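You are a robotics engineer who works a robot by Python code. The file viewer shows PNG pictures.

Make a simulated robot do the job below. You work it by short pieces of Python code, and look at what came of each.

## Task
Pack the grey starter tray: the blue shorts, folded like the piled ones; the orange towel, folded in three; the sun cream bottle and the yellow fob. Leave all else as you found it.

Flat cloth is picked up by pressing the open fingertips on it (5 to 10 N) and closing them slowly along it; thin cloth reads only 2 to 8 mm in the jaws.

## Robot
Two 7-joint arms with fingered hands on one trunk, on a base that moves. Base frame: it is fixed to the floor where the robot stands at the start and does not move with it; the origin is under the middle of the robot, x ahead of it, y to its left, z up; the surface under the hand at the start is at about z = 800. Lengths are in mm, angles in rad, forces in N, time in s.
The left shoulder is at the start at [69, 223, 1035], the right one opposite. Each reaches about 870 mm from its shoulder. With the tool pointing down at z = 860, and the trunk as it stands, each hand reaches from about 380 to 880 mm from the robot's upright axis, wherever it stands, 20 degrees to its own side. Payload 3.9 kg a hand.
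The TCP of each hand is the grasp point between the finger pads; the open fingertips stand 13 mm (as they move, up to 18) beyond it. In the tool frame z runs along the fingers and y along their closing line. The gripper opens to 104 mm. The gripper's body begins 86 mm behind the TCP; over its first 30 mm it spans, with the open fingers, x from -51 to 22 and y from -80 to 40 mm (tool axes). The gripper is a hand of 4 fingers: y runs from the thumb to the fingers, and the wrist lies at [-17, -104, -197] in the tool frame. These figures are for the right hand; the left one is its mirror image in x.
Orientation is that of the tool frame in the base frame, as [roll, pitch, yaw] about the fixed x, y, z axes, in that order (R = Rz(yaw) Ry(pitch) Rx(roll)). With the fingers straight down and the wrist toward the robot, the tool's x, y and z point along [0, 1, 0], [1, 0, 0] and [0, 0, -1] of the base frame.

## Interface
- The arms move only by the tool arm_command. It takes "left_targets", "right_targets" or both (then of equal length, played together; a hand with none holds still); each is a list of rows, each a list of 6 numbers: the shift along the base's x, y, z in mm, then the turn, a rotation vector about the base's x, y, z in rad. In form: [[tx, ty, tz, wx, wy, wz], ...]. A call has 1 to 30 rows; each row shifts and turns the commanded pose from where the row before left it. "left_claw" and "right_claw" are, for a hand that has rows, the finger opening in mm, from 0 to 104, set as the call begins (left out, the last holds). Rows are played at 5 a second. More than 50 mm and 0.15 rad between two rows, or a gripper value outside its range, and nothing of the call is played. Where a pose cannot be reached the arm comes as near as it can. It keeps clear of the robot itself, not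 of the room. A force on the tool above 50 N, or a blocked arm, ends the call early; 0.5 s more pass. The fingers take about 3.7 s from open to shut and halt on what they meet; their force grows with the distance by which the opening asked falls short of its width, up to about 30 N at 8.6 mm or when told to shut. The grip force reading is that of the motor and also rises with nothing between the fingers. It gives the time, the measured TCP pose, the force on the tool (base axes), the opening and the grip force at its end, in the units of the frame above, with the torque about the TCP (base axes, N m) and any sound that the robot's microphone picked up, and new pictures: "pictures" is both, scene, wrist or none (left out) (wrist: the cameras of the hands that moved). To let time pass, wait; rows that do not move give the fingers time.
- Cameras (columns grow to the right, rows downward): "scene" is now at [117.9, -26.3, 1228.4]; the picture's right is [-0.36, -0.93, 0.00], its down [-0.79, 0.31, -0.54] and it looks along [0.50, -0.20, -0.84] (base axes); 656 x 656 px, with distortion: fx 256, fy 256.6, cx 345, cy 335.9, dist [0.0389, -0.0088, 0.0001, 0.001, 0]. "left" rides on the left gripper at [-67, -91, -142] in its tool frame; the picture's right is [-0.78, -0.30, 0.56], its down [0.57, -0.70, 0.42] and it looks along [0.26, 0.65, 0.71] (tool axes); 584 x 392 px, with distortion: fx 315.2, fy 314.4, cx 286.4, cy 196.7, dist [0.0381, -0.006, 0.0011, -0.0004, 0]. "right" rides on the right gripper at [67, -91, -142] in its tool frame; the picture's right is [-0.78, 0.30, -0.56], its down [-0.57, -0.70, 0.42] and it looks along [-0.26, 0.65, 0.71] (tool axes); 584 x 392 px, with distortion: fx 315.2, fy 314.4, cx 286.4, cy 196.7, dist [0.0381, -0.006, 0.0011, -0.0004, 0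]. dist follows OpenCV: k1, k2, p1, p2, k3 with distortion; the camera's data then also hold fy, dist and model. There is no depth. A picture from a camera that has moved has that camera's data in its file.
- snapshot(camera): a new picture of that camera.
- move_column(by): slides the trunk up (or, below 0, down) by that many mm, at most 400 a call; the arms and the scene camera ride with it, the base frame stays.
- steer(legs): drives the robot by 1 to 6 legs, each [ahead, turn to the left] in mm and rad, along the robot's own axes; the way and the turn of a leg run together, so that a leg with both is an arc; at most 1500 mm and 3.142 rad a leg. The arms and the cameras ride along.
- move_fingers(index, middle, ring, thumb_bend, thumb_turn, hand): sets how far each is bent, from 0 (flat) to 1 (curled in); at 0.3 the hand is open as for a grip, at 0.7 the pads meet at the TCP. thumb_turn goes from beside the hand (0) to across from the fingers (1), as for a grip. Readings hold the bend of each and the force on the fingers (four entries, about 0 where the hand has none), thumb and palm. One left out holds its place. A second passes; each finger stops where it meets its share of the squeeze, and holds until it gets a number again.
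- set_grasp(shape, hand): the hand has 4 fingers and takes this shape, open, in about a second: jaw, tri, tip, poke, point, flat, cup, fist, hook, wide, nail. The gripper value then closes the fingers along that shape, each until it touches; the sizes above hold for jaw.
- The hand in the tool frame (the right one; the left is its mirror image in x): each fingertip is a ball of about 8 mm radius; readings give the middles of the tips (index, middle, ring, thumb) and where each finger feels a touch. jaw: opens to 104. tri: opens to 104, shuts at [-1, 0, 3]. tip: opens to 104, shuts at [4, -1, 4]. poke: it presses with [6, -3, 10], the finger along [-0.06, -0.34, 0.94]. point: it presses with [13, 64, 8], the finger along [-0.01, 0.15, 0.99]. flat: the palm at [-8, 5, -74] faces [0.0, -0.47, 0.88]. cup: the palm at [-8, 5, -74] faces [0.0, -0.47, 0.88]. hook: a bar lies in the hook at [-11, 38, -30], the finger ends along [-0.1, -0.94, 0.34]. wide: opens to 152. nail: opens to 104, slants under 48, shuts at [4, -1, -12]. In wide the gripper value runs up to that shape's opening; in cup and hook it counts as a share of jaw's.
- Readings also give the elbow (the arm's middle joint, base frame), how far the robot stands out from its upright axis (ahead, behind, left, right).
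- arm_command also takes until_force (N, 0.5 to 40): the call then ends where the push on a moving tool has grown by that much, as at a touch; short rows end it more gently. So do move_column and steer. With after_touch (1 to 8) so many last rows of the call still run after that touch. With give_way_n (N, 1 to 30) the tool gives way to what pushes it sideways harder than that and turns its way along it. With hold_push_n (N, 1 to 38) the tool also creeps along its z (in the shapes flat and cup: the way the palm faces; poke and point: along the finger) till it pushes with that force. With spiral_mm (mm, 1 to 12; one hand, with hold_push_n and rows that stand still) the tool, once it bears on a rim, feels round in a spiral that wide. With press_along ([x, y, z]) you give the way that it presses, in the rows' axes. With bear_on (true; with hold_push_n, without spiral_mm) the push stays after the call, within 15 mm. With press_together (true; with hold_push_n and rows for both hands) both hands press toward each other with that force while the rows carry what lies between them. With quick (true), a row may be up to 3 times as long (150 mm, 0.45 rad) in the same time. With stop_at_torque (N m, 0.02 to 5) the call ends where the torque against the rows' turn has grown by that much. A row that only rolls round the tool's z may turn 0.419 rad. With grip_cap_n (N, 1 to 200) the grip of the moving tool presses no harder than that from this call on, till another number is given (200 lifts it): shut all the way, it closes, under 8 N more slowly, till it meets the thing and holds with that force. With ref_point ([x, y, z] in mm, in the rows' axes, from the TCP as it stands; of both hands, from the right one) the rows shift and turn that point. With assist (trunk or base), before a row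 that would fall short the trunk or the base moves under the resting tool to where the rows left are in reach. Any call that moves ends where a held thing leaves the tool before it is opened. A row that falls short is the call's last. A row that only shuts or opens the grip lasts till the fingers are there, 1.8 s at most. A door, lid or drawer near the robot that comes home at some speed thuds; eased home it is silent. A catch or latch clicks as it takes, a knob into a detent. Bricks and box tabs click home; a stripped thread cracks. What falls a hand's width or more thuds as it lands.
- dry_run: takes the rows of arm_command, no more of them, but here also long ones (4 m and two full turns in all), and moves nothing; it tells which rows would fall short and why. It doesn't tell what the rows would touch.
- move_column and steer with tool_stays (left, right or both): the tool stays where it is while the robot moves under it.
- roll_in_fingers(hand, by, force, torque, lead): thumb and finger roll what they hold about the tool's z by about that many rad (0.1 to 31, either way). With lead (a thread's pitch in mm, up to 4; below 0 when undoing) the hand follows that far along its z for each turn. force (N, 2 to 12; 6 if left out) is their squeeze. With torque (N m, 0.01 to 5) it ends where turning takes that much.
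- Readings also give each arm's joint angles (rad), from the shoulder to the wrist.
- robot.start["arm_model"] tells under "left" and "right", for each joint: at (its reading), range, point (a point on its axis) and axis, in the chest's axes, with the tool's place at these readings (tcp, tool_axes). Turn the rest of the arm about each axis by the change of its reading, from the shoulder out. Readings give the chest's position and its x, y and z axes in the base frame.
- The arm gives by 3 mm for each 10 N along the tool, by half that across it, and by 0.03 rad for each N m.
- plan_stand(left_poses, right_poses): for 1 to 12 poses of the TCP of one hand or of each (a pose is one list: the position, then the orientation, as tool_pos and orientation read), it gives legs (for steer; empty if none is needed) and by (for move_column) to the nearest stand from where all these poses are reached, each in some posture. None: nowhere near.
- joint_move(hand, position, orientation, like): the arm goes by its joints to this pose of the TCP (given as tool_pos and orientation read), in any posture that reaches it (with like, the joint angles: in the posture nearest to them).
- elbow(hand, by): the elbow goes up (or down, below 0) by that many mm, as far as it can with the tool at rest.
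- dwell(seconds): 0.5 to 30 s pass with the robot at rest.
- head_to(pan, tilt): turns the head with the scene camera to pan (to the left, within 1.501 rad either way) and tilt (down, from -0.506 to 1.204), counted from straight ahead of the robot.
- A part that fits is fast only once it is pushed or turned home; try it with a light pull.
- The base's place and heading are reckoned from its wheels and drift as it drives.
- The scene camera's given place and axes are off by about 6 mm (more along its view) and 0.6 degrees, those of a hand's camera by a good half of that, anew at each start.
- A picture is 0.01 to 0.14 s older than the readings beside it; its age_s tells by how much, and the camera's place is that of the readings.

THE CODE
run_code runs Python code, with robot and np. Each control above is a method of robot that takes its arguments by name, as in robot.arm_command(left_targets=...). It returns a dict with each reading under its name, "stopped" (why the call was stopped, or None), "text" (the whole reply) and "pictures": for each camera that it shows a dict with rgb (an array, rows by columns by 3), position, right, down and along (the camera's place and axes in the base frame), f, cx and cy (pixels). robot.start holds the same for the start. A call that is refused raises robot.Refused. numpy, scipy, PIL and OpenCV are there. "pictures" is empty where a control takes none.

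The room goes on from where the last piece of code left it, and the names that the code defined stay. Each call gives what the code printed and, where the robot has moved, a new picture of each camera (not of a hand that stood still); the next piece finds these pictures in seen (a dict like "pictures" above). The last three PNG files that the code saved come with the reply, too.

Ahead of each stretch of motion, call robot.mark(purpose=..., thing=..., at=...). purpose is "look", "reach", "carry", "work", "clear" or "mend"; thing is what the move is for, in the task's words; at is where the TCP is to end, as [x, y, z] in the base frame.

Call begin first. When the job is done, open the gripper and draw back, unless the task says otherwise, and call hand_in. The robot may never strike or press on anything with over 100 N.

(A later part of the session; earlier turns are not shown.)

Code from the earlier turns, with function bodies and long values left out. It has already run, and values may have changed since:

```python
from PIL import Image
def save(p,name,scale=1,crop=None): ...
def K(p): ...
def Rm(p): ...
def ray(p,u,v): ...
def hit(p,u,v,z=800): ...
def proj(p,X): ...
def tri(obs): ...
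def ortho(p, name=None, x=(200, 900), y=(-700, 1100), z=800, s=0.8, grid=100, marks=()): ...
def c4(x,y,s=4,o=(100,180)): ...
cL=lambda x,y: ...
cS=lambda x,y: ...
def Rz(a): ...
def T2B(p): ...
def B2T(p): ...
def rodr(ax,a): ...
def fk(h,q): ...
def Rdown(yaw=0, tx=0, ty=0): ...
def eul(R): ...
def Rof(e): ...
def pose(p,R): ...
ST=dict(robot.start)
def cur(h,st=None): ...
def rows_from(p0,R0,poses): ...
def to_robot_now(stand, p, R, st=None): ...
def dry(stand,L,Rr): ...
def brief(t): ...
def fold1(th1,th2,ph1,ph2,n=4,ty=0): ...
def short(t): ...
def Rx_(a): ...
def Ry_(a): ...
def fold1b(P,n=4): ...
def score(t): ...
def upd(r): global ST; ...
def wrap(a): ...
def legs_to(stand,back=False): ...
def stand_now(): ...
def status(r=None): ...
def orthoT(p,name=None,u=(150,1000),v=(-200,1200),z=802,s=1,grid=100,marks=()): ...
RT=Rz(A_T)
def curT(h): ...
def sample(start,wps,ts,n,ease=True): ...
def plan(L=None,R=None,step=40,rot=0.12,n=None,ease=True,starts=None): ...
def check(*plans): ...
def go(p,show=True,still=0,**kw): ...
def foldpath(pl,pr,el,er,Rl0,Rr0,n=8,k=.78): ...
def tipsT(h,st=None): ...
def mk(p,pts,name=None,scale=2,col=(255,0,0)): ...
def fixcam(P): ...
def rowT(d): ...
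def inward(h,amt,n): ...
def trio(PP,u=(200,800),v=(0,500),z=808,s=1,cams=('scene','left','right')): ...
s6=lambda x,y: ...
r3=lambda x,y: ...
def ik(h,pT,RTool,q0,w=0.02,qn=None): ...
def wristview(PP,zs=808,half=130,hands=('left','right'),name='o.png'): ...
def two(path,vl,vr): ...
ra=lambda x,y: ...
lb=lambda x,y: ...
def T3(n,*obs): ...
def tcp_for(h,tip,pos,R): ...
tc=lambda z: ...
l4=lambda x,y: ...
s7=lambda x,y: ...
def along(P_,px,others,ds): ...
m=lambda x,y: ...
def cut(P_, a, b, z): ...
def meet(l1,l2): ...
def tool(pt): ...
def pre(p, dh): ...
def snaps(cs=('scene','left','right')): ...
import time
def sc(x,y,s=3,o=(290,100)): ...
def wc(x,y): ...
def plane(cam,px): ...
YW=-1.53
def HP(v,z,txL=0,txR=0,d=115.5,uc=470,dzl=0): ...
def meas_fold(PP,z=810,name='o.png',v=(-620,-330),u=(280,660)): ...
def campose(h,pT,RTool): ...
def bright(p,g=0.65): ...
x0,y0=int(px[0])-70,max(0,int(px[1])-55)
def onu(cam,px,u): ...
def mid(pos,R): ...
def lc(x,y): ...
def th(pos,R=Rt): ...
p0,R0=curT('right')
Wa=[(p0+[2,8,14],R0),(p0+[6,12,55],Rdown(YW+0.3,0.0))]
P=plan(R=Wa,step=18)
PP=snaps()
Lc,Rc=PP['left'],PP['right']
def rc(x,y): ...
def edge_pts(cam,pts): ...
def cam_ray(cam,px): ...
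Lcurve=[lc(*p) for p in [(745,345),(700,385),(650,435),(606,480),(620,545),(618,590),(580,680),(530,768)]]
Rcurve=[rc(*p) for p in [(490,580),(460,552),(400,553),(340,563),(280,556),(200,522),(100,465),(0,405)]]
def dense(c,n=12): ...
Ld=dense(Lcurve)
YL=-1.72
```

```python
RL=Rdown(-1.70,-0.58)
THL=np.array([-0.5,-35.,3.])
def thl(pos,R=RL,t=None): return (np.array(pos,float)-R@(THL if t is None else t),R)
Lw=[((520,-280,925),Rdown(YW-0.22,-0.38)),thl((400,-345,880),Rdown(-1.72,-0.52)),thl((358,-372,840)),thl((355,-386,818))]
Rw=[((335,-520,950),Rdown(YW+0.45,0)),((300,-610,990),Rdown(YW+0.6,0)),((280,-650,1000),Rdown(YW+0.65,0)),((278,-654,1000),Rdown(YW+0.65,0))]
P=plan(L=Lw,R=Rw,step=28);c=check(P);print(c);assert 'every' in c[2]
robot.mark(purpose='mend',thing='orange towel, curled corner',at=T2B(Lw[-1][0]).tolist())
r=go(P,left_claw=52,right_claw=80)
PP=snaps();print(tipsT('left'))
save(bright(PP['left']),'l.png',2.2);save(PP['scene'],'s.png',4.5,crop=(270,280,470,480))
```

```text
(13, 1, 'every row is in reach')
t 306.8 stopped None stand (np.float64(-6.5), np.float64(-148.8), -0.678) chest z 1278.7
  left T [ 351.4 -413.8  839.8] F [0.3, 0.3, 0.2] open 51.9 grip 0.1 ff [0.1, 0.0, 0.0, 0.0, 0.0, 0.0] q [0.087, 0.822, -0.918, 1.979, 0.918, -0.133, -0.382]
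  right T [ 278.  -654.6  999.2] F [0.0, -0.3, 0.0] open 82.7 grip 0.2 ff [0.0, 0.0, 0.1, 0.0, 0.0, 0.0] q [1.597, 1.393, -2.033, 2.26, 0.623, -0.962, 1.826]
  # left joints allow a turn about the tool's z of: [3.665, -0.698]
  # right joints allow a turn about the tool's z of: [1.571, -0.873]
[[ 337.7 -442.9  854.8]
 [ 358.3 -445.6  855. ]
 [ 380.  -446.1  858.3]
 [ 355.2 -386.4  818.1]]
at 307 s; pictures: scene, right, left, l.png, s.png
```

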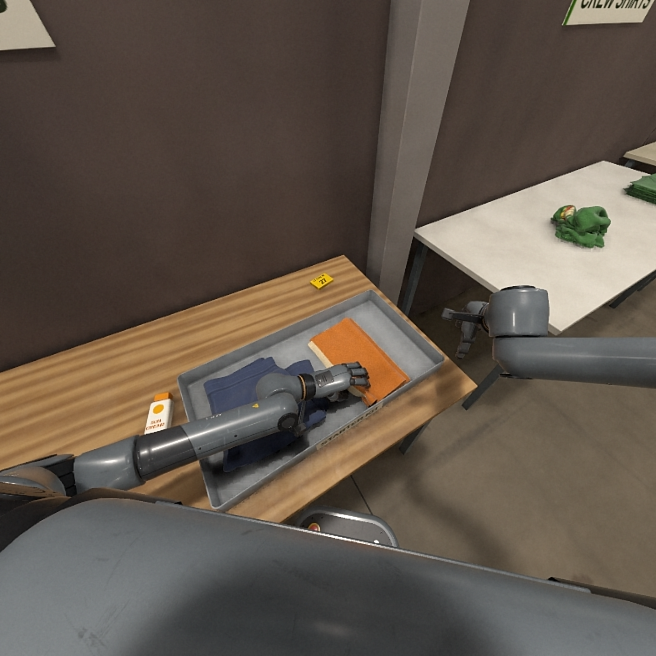

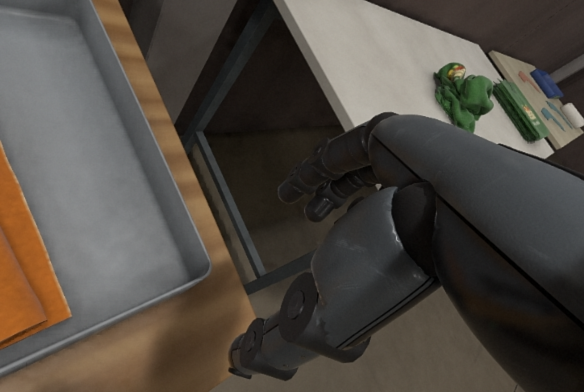

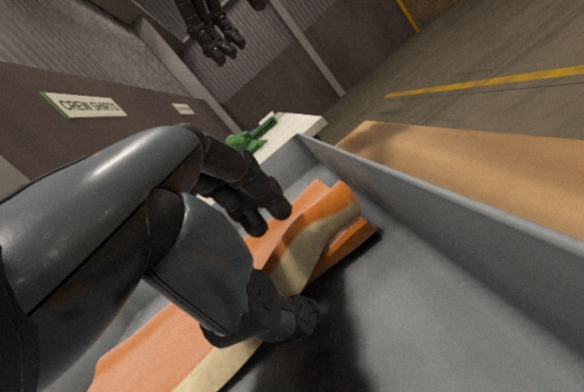

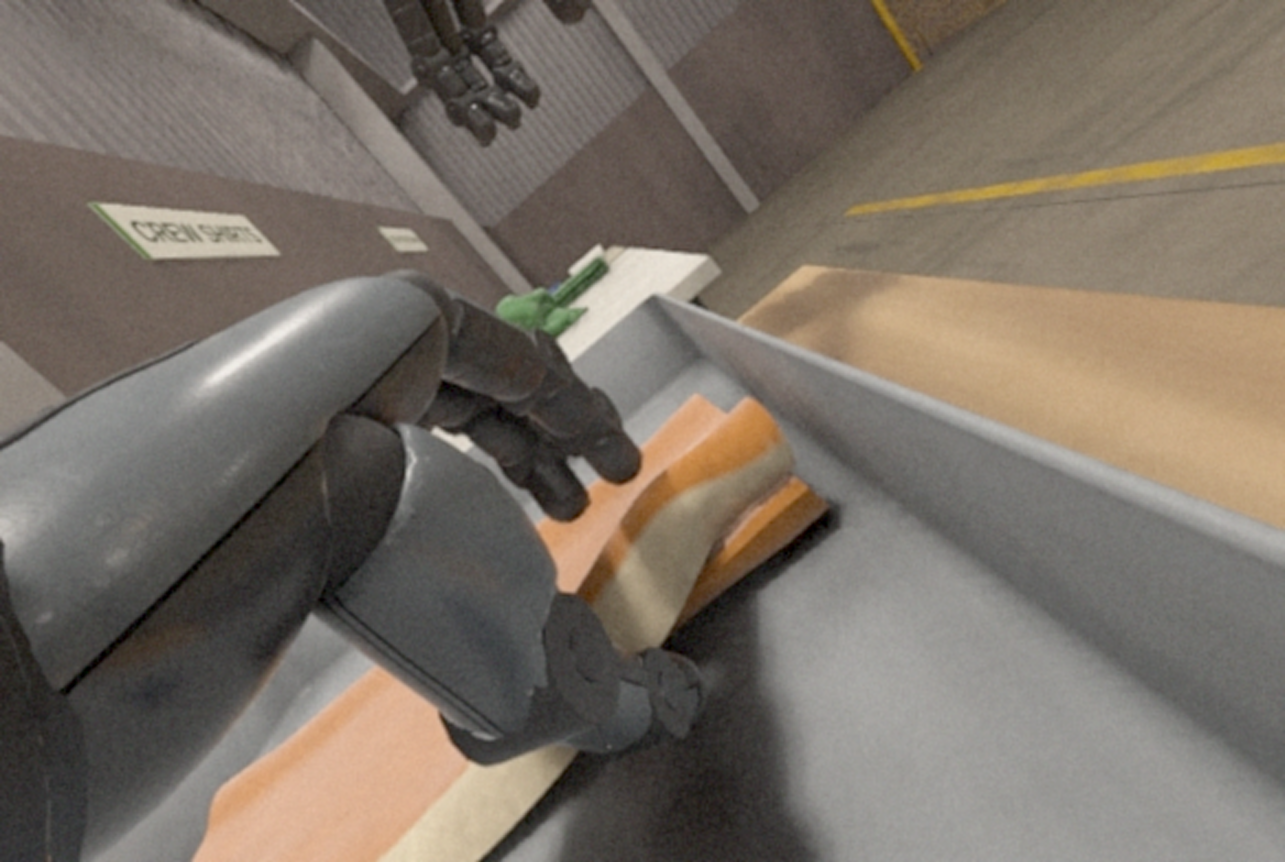

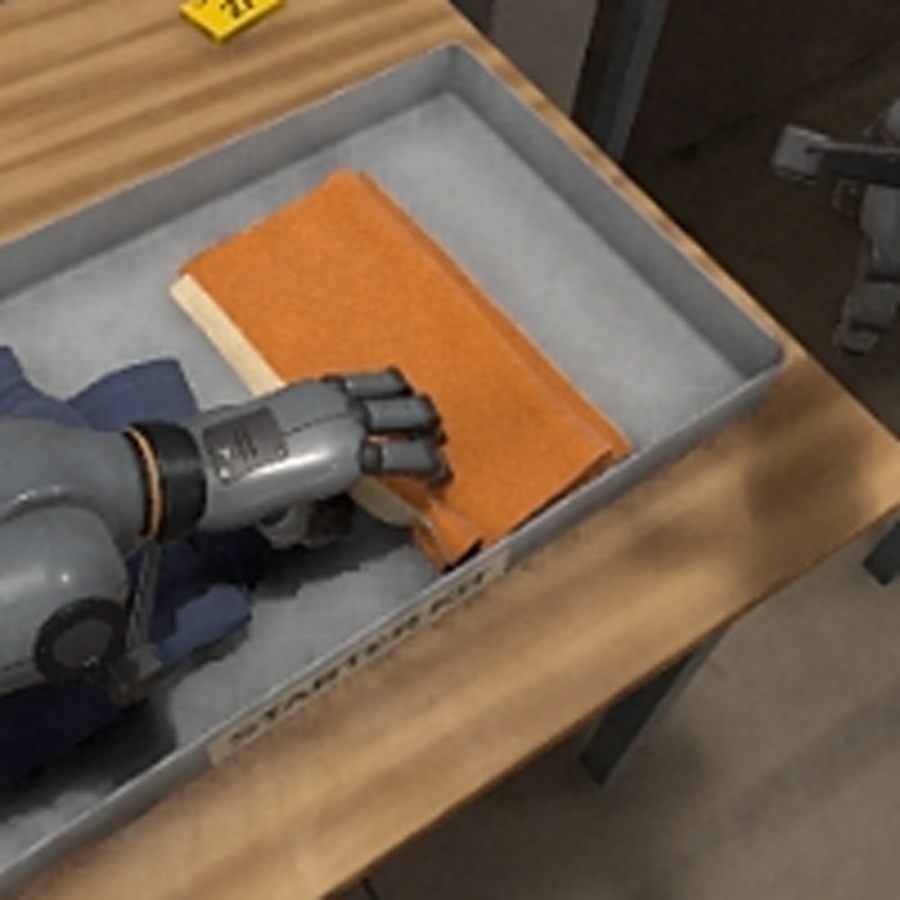

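```python
Lc=PP['left']
def l2(x,y): return ((x+.5)/2.2-.5,(y+.5)/2.2-.5)
for n,p,z in [('loop',(828,508),806),('loop',(760,560),806),('loop',(675,630),806),('edge',(668,640),824),('edge',(668,640),818),('edge',(700,575),828),('edge',(570,760),814)]:
    print(n,z,B2T(hit(Lc,*l2(*p),z)))
tl=np.array(ST['left_fingertips'][3]);print(tl)
Lw=[thl((353,-391,812.5),t=tl),thl((351,-401,812.5),t=tl),thl((350,-404,822),t=tl),thl((349,-407,831),t=tl)]
P=plan(L=Lw,step=5);c=check(P);print(c);assert 'every' in c[2]
r=go(P,still=1)
PP=snaps();print(tipsT('left'))
save(bright(PP['left']),'l.png',4.5,crop=(200,140,410,370));save(PP['scene'],'s.png',4.5,crop=(270,280,470,480))
```

```text
loop 806 [ 298.3 -437.4  806. ]
loop 806 [ 323.1 -436.   806. ]
loop 806 [ 355.2 -432.1  806. ]
edge 824 [ 348.6 -398.9  824. ]
edge 818 [ 351.8 -409.2  818. ]
edge 828 [ 334.1 -408.1  828. ]
edge 814 [ 387.6 -397.5  814. ]
[  0.3 -35.    2.9]
(8, 1, 'every row is in reach')
t 308.9 stopped None stand (np.float64(-6.5), np.float64(-148.8), -0.678) chest z 1278.7
  left T [ 345.3 -434.4  852.8] F [0.5, 0.1, 0.0] open 52.8 grip 0.1 ff [0.0, 0.0, 0.0, 0.0, 0.0, 0.0] q [0.08, 0.742, -0.874, 1.981, 0.852, -0.222, -0.351]
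  right T [ 278.2 -654.5  999.3] F [0.3, -0.2, 0.1] open 82.7 grip 0.1 ff [0.1, 0.0, 0.0, 0.0, 0.1, 0.0] q [1.597, 1.393, -2.033, 2.258, 0.623, -0.962, 1.827]
  # left joints allow a turn about the tool's z of: [0.175, -0.698]
[[ 331.5 -463.4  867.7]
 [ 352.1 -466.3  867.9]
 [ 373.8 -466.9  871.2]
 [ 349.2 -407.   832.6]]
at 309 s; pictures: scene, left, l.png, s.png
```

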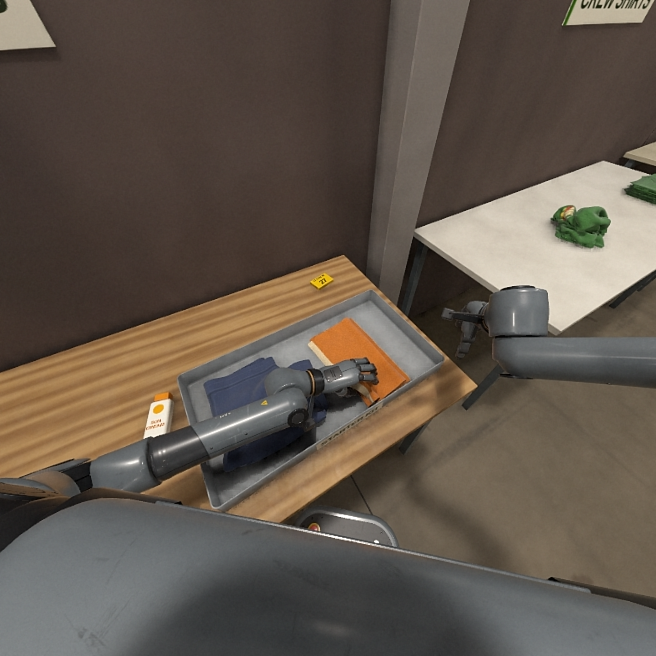

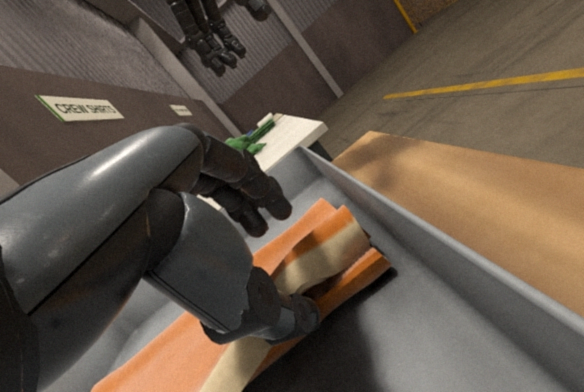

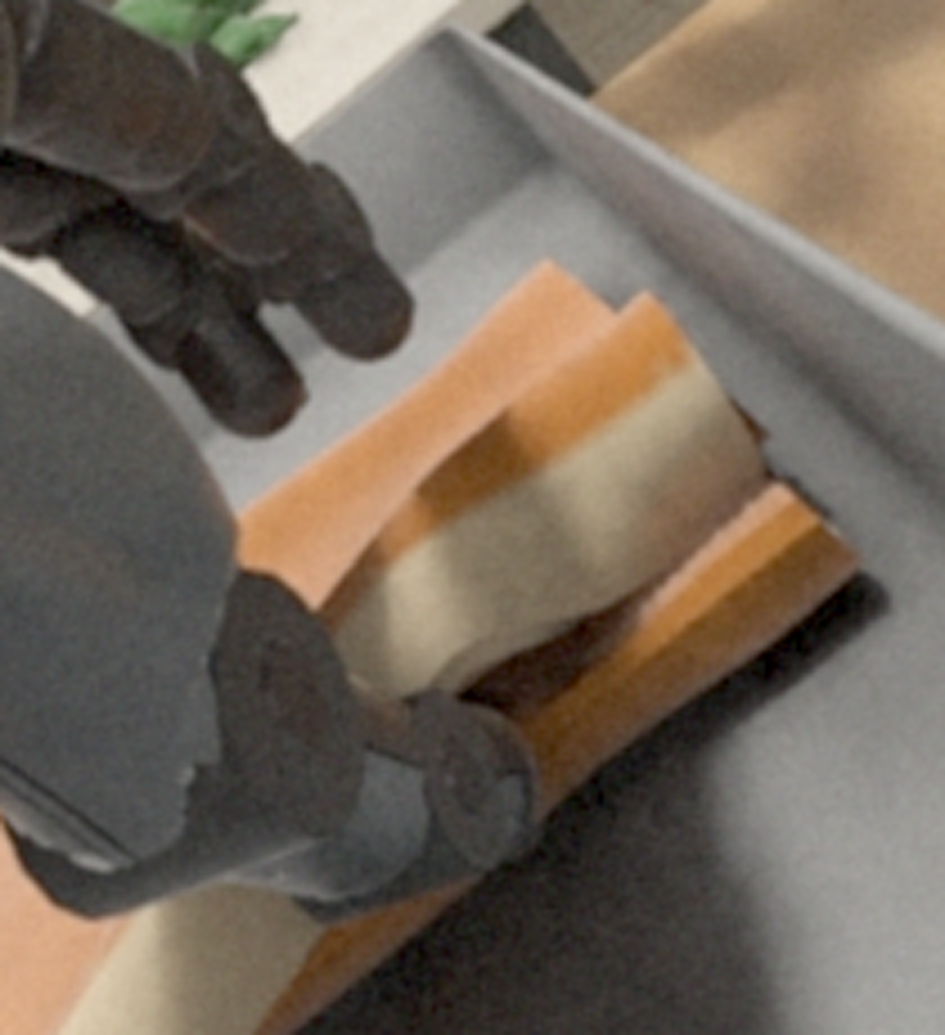

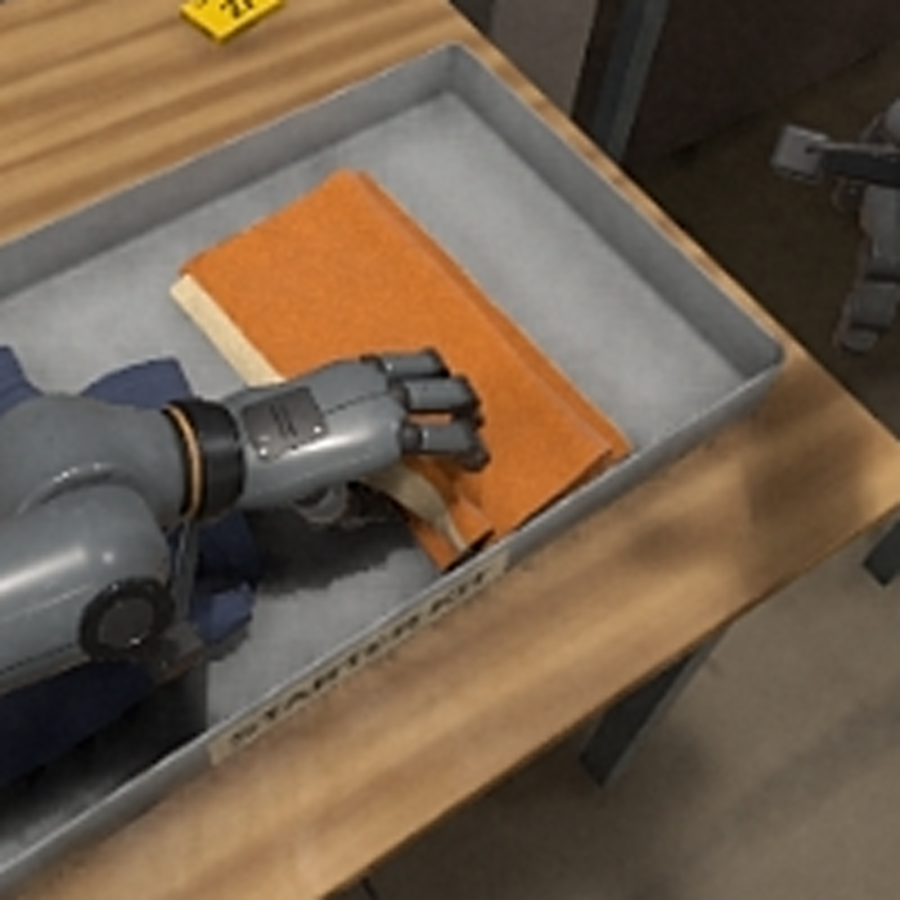

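```python
Lw=[thl((346,-416,835),t=tl),thl((342,-422,843),t=tl)]
P=plan(L=Lw,step=5);c=check(P);print(c);assert 'every' in c[2]
r=go(P,still=1)
PP=snaps();print(tipsT('left'))
save(bright(PP['left']),'l.png',4.5,crop=(200,140,410,370));save(PP['scene'],'s.png',8,crop=(320,330,420,430))
```

```text
(5, 1, 'every row is in reach')
t 310.3 stopped None stand (np.float64(-6.5), np.float64(-148.8), -0.678) chest z 1278.7
  left T [ 338.  -450.2  864.7] F [0.5, 0.2, -0.1] open 52.8 grip 0.0 ff [0.0, 0.0, 0.0, 0.1, 0.1, 0.0] q [0.07, 0.674, -0.845, 1.984, 0.785, -0.288, -0.321]
  right T [ 278.  -654.6  999.3] F [0.3, -0.4, 0.0] open 82.7 grip 0.2 ff [0.0, 0.0, 0.0, 0.0, 0.0, 0.0] q [1.597, 1.393, -2.033, 2.258, 0.623, -0.962, 1.827]
  # left joints allow a turn about the tool's z of: [0.349, -0.698]
[[ 324.2 -479.3  879.6]
 [ 344.8 -482.1  879.8]
 [ 366.5 -482.6  883.1]
 [ 341.9 -422.8  844.5]]
at 310 s; pictures: scene, left, l.png, s.png
```

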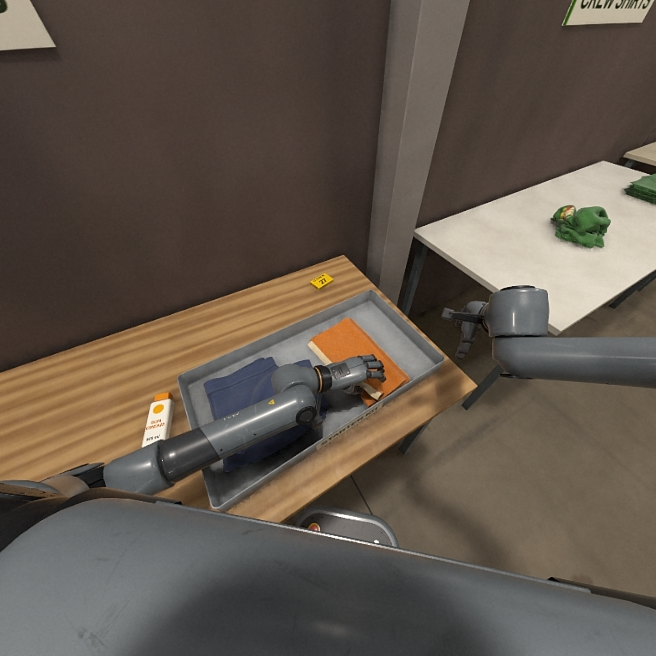

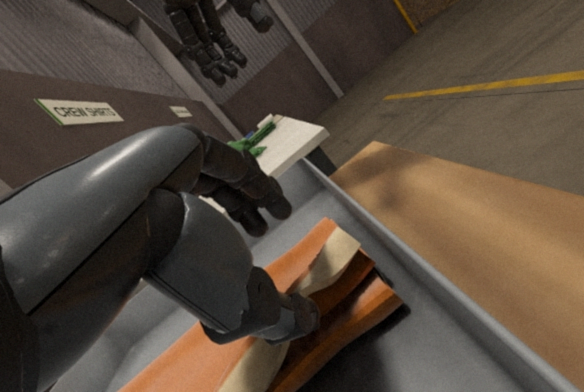

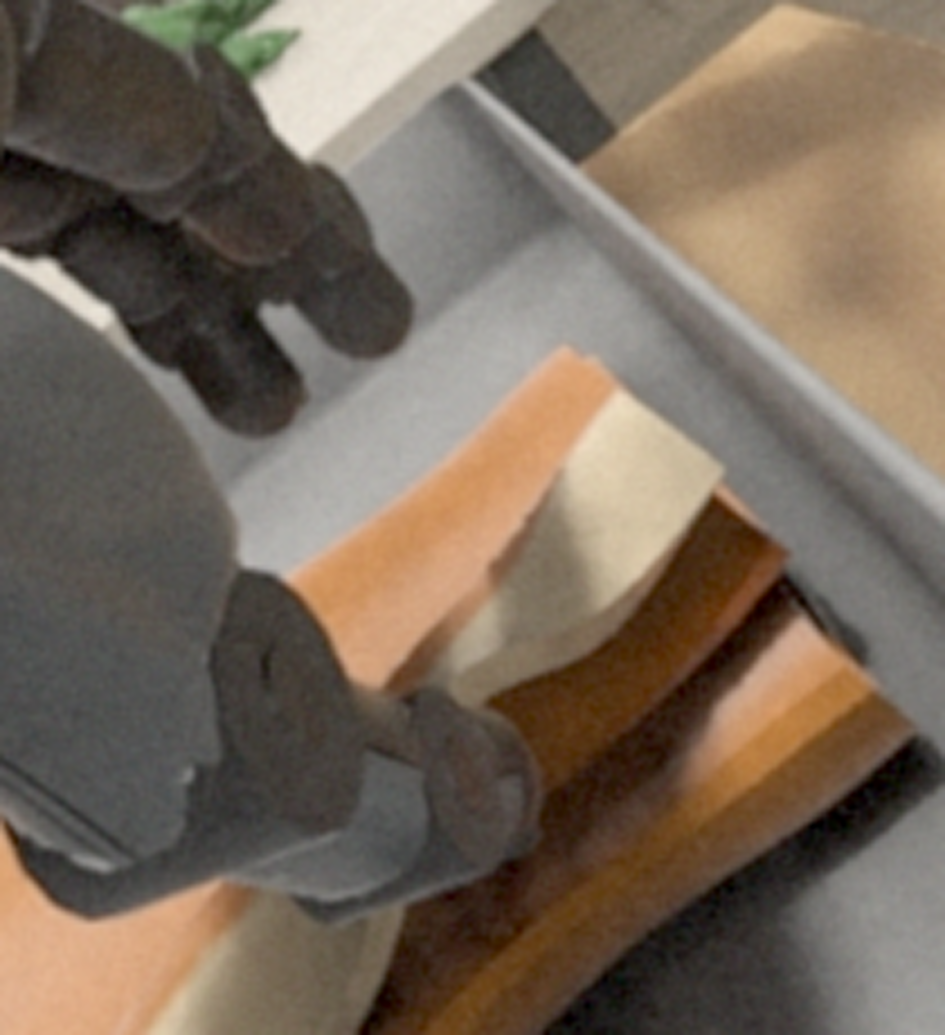

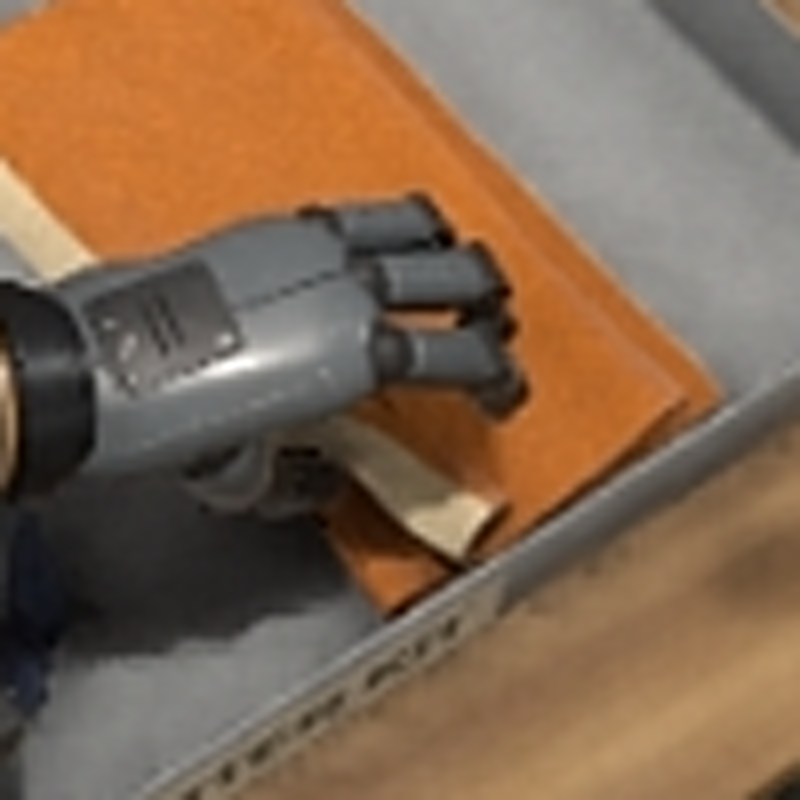

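```python
p0,R0=curT('left')
tgt=thl((333,-425,845),R0,t=np.array([0,-9.,3]))
P=plan(L=[tgt],n=10,ease=False);c=check(P);print(c);assert 'every' in c[2]
r=go(P,still=2,left_claw=0)
PP=snaps();print(tipsT('left'))
save(bright(PP['left']),'l.png',4.5,crop=(200,140,410,370));save(PP['scene'],'s.png',8,crop=(320,330,420,430))
```

```text
(10, 1, 'every row is in reach')
t 313.0 stopped None stand (np.float64(-6.5), np.float64(-148.8), -0.678) chest z 1278.7
  left T [ 332.5 -430.6  852.4] F [0.5, 0.1, 0.3] open 0.0 grip 30.2 ff [0.0, 0.0, 0.0, 0.0, 0.0, 0.1] q [0.035, 0.721, -0.864, 2.002, 0.799, -0.236, -0.342]
  right T [ 278.1 -654.6  999.3] F [0.2, -0.4, 0.0] open 82.7 grip 0.0 ff [0.0, 0.1, 0.1, 0.0, 0.1, 0.1] q [1.597, 1.393, -2.033, 2.258, 0.623, -0.962, 1.827]
  # left joints allow a turn about the tool's z of: [0.349, -0.698]
[[ 324.7 -433.5  850.1]
 [ 342.8 -435.   849. ]
 [ 361.6 -434.2  852.2]
 [ 333.9 -430.5  848.8]]
at 313 s; pictures: scene, left, l.png, s.png
```

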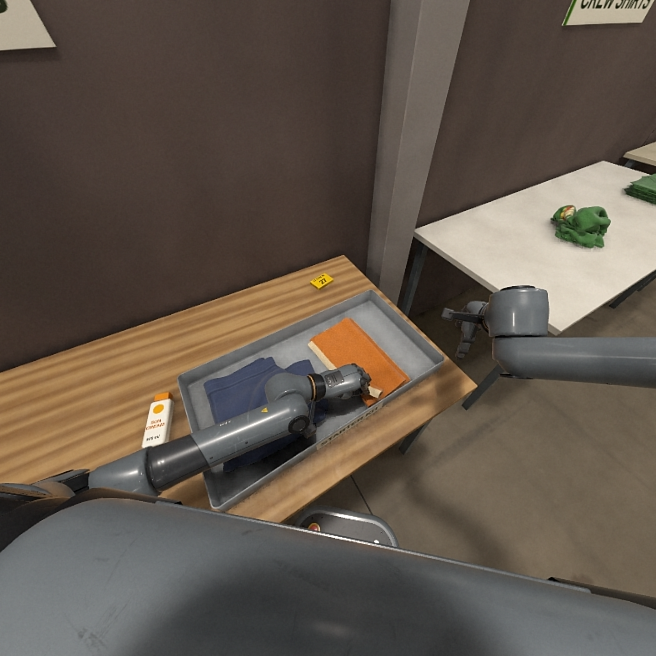

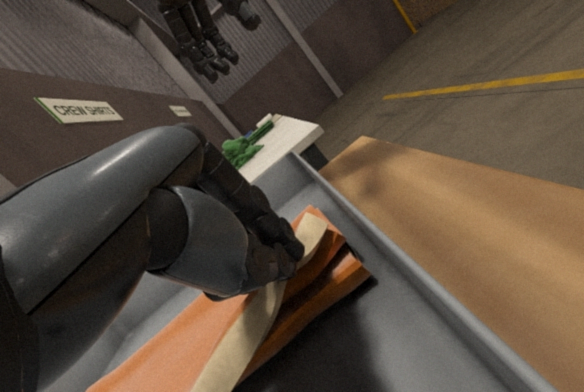

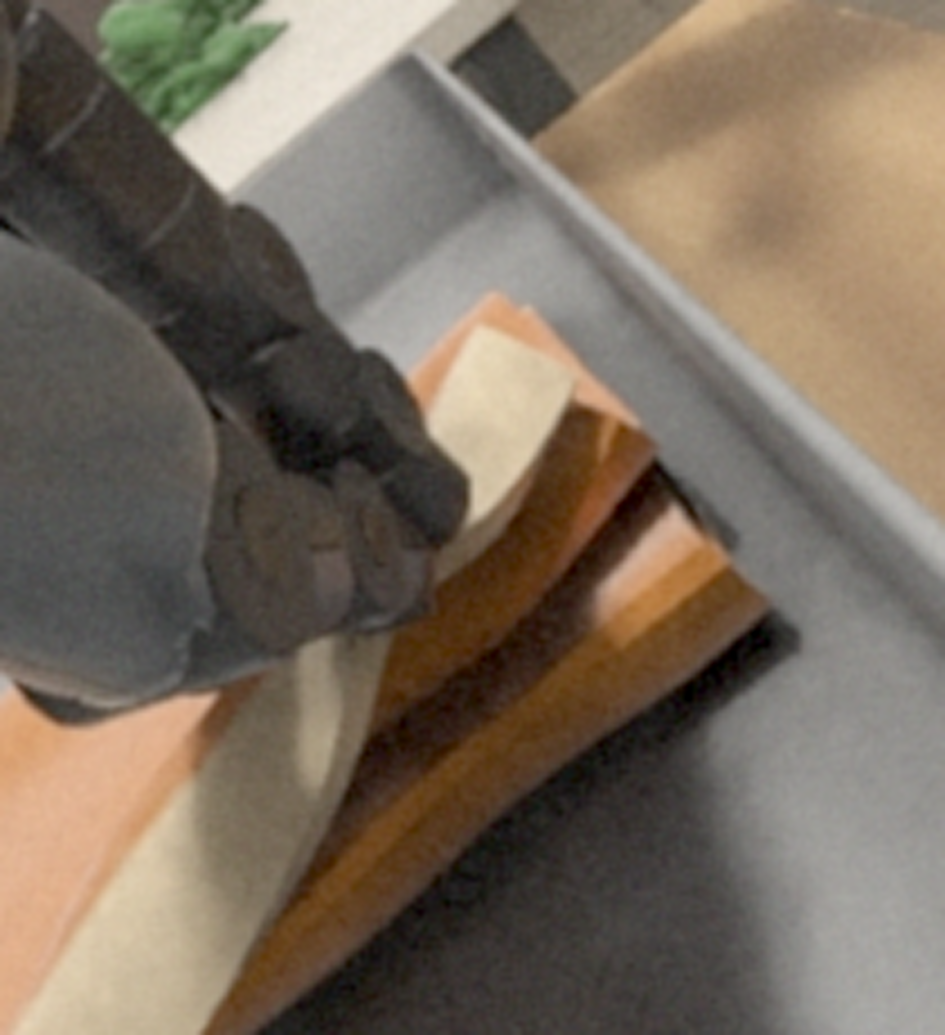

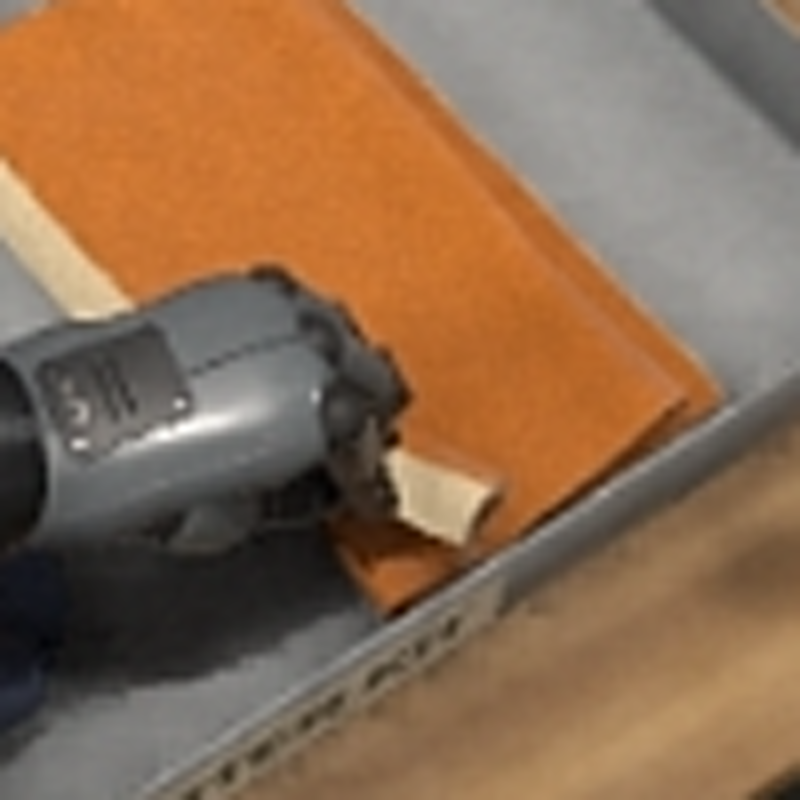

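```python
Lc,S=PP['left'],PP['scene']
def l4(x,y): return ((x+.5)/4.5-.5+200,(y+.5)/4.5-.5+140)
def s8(x,y): return ((x+.5)/8-.5+320,(y+.5)/8-.5+330)
T3('tip',(Lc,*l4(575,375)),(S,*s8(465,544)))
T3('B',(Lc,*l4(480,325)),(S,*s8(500,488)))
T3('loop corner',(Lc,*l4(772,605)),(S,*s8(392,612)))
T3('fold2 corner',(Lc,*l4(497,292)),(S,*s8(685,400)))
for u in(298,303): print(u,'tip',onu(Lc,l4(575,375),u),'B',onu(Lc,l4(480,325),u),'A',onu(Lc,l4(657,450),u),'looptop',onu(Lc,l4(728,560),u))
for z in (830,840,848): print(z,B2T(hit(Lc,*l4(440,580),z)),B2T(hit(Lc,*l4(392,640),z)),B2T(hit(Lc,*l4(340,800),z)))
```

```text
tip [ 303.6 -442.8  848.6] [array([-7.2,  2.2]), array([0.8, 1.6])]
B [ 311.4 -462.1  855.4] [array([-6.9,  2.4]), array([0.9, 1.6])]
loop corner [ 302.4 -415.6  823.8] [array([-12.2,   2.5]), array([0.8, 2.4])]
fold2 corner [ 314.4 -548.9  828.6] [array([-5.5,  1.8]), array([1. , 1.8])]
298 tip [ 298.  -424.9  854.7] B [ 298.  -380.9  882.4] A [ 298.  -452.9  826.1] looptop [ 298.  -425.4  822.8]
303 tip [ 303.  -488.4  827.4] B [ 303.  -426.3  866.4] A [ 303.  -527.7  787.1] looptop [ 303.  -489.   782.5]
830 [ 334.1 -452.6  830. ] [ 343.5 -446.6  830. ] [ 354.1 -420.9  830. ]
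840 [ 328.9 -432.6  840. ] [ 337.2 -427.3  840. ] [ 346.6 -404.4  840. ]
848 [ 324.6 -416.6  848. ] [ 332.2 -411.8  848. ] [ 340.7 -391.2  848. ]
at 313 s; pictures: none, as the robot has not moved
```

```python
p0,R0=curT('left')
t40=np.array([0.,-28.,3])
Wa=[thl((334,-415,838),R0,t=t40),thl((333,-422,833),R0,t=t40)]
Pa=plan(L=Wa,n=7,ease=False)
Wb=[thl((332,-441,833),R0,t=t40)]
Pb=plan(L=Wb,step=5,starts={'left':Wa[-1]})
P={k:Pa[k]+Pb[k] for k in Pa};c=check(P);print(c);assert 'every' in c[2]
r=go(P,still=1,left_claw=38)
PP=snaps();print(tipsT('left'))
save(bright(PP['left']),'l.png',4.5,crop=(200,140,410,370));save(PP['scene'],'s.png',8,crop=(320,330,420,430))
```

```text
(11, 1, 'every row is in reach')
t 315.5 stopped None stand (np.float64(-6.5), np.float64(-148.8), -0.678) chest z 1278.7
  left T [ 329.3 -462.3  850.8] F [0.2, 0.4, 0.2] open 36.9 grip 0.0 ff [0.1, 0.0, 0.0, 0.1, 0.0, 0.0] q [0.079, 0.614, -0.866, 1.927, 0.759, -0.279, -0.33]
  right T [ 278.  -654.5  999.3] F [0.2, -0.2, 0.1] open 82.7 grip 0.0 ff [0.0, 0.0, 0.0, 0.0, 0.0, 0.0] q [1.597, 1.393, -2.033, 2.258, 0.623, -0.962, 1.827]
  # left joints allow a turn about the tool's z of: [0.349, -0.698]
[[ 316.8 -485.2  863. ]
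 [ 336.9 -487.9  862.3]
 [ 357.5 -489.1  865.6]
 [ 332.3 -440.3  832.9]]
at 316 s; pictures: scene, left, l.png, s.png
```

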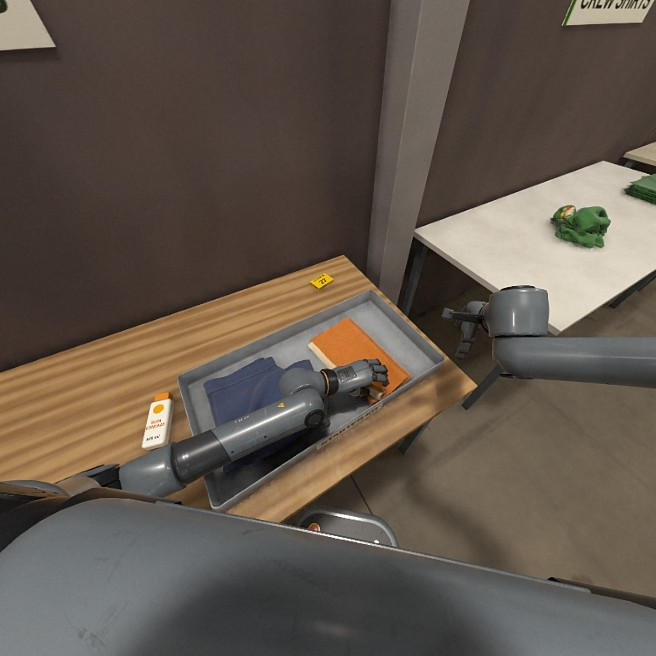

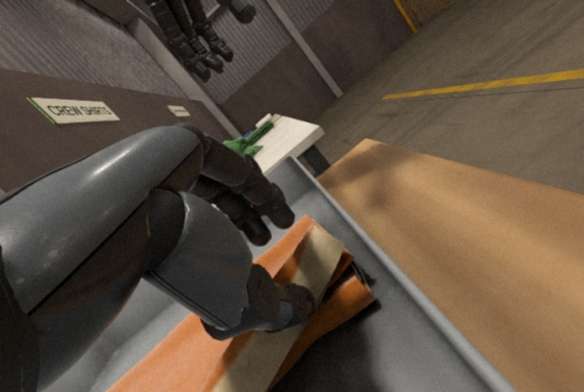

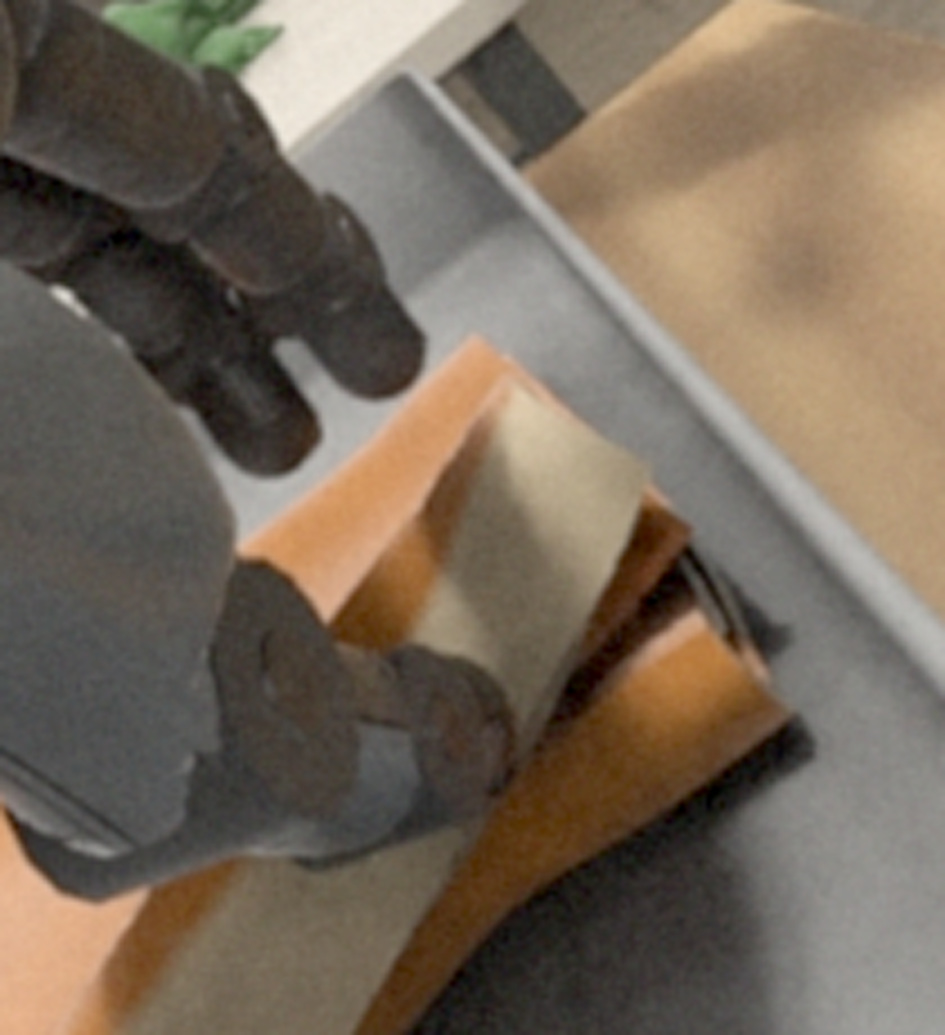

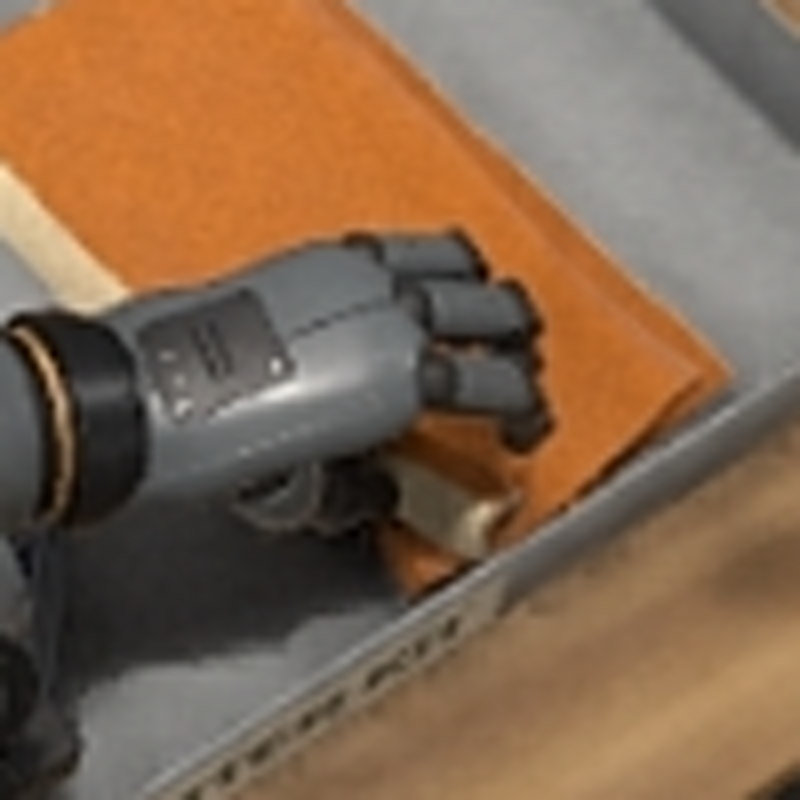

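```python
R1=Rdown(-1.62,-0.1)
W1=thl((331,-436,837),R1,t=t40)
P=plan(L=[W1],rot=0.1);c=check(P);print(c);assert 'every' in c[2]
r=go(P,show=False);print(r['stopped'],r['left_force'],tipsT('left'))
W2=thl((331,-440,837),R1,t=np.array([0,-9.,3]))
r=go(plan(L=[W2],n=7,ease=False),still=2,left_claw=0,show=False);print(r['stopped'],r['left_force'],tipsT('left'))
r=go(plan(L=[(W2[0]+[0,3,15],Rdown(-1.62,0.0))],step=6))
PP=snaps();print(tipsT('left'))
save(bright(PP['left']),'l.png',4.5,crop=(200,160,410,390));save(PP['scene'],'s.png',8,crop=(320,330,420,430))
```

```text
(5, 1, 'every row is in reach')
None [0.2, -0.5, 0.3] [[ 318.9 -490.3  842.2]
 [ 339.2 -490.8  841.7]
 [ 359.6 -491.9  845.6]
 [ 330.8 -435.5  837. ]]
None [0.2, 0.0, 0.4] [[ 322.5 -453.1  837. ]
 [ 341.  -453.2  836.6]
 [ 359.6 -450.3  840.5]
 [ 331.7 -437.7  836.5]]
t 319.8 stopped None stand (np.float64(-6.5), np.float64(-148.8), -0.678) chest z 1279.0
  left T [ 330.8 -446.4  855.9] F [0.2, -0.2, -0.2] open 0.0 grip 29.4 ff [0.1, 0.0, 0.1, 0.0, 0.0, 0.0] q [0.164, 0.372, -0.799, 1.958, 0.384, -1.131, 0.0]
  right T [ 278.1 -654.6  999.2] F [0.4, -0.1, 0.0] open 82.7 grip 0.1 ff [0.0, 0.0, 0.0, 0.0, 0.0, 0.0] q [1.595, 1.393, -2.033, 2.258, 0.621, -0.962, 1.827]
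  # left joints allow a turn about the tool's z of: [3.665, -1.222]
[[ 323.2 -450.5  851.5]
 [ 341.8 -450.3  851.2]
 [ 360.3 -447.8  855.5]
 [ 331.8 -436.2  851.3]]
at 320 s; pictures: scene, left, l.png, s.png
```

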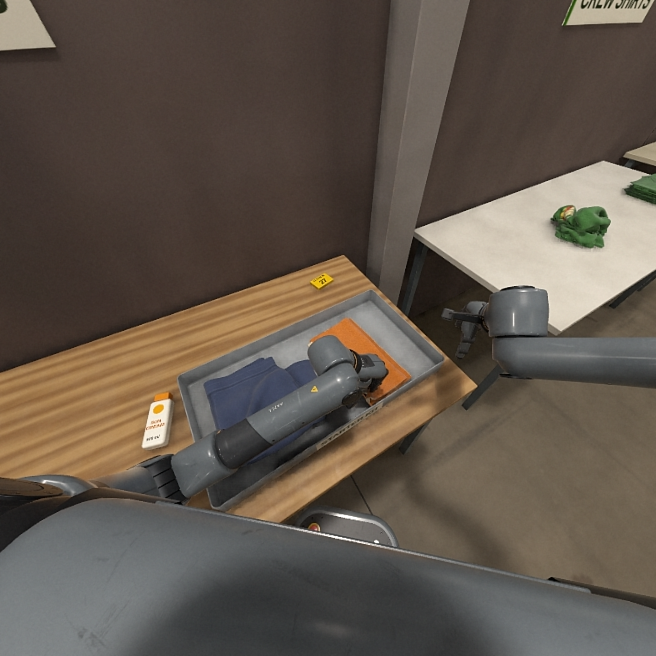

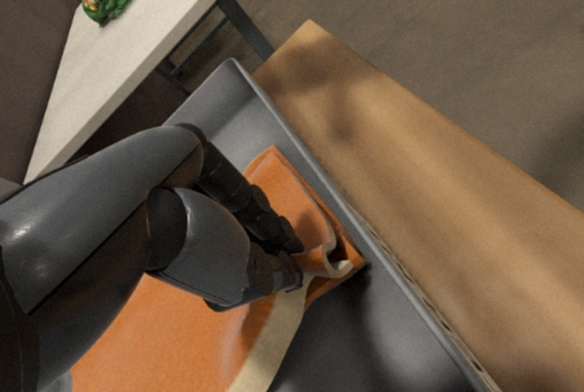

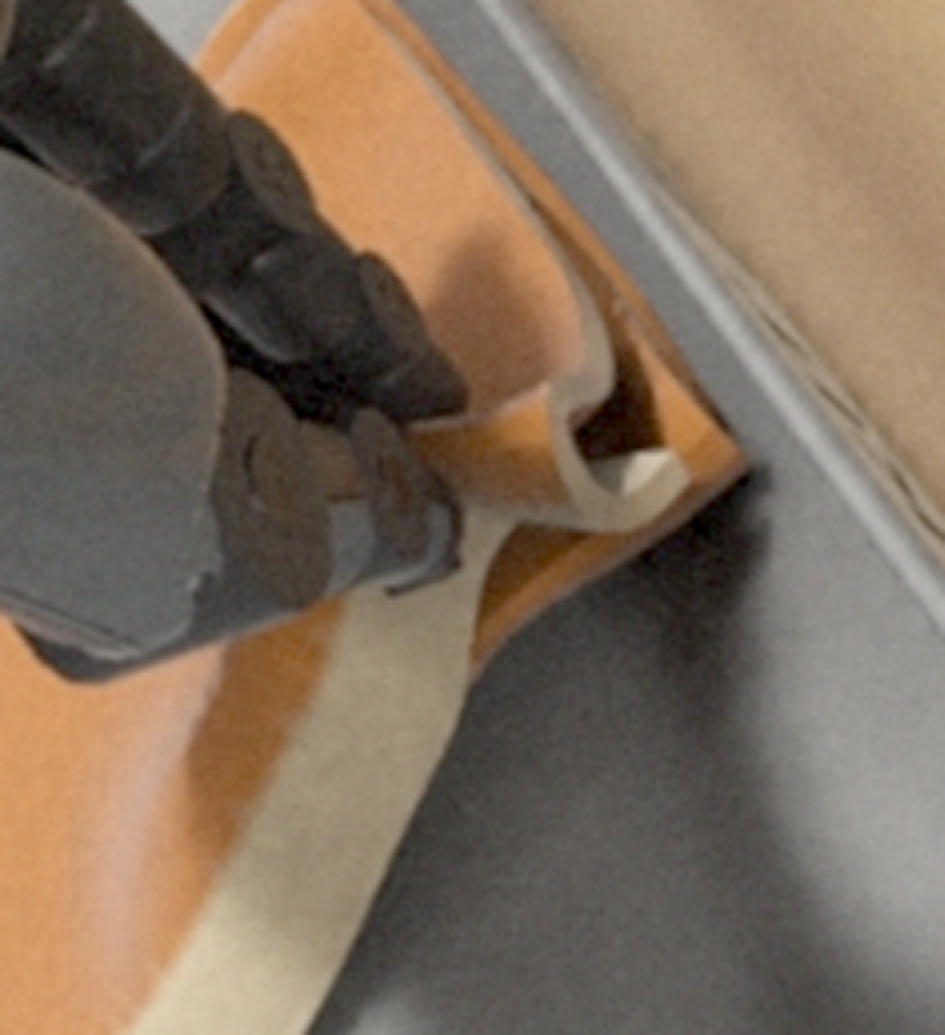

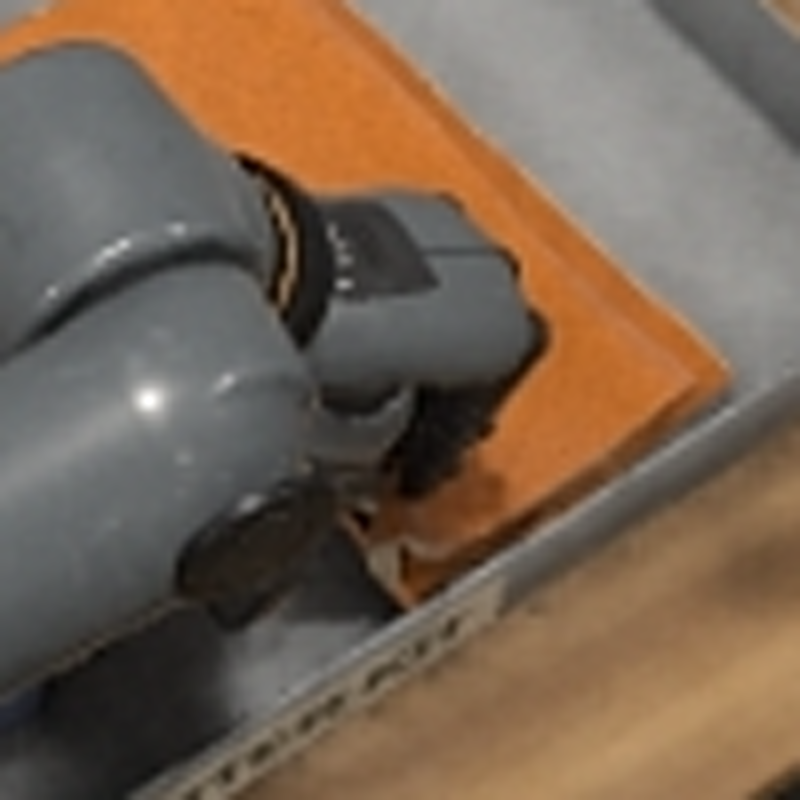

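```python
ims=[orthoT(PP[h],u=(260,660),v=(-620,-340),z=815,s=1.9,grid=50) for h in('scene','left','right')]
Image.fromarray(np.hstack(ims)).save('o.png')
save(bright(PP['left']),'l.png',7,crop=(245,135,385,305))
```

```text
at 320 s; pictures: o.png, l.png
```

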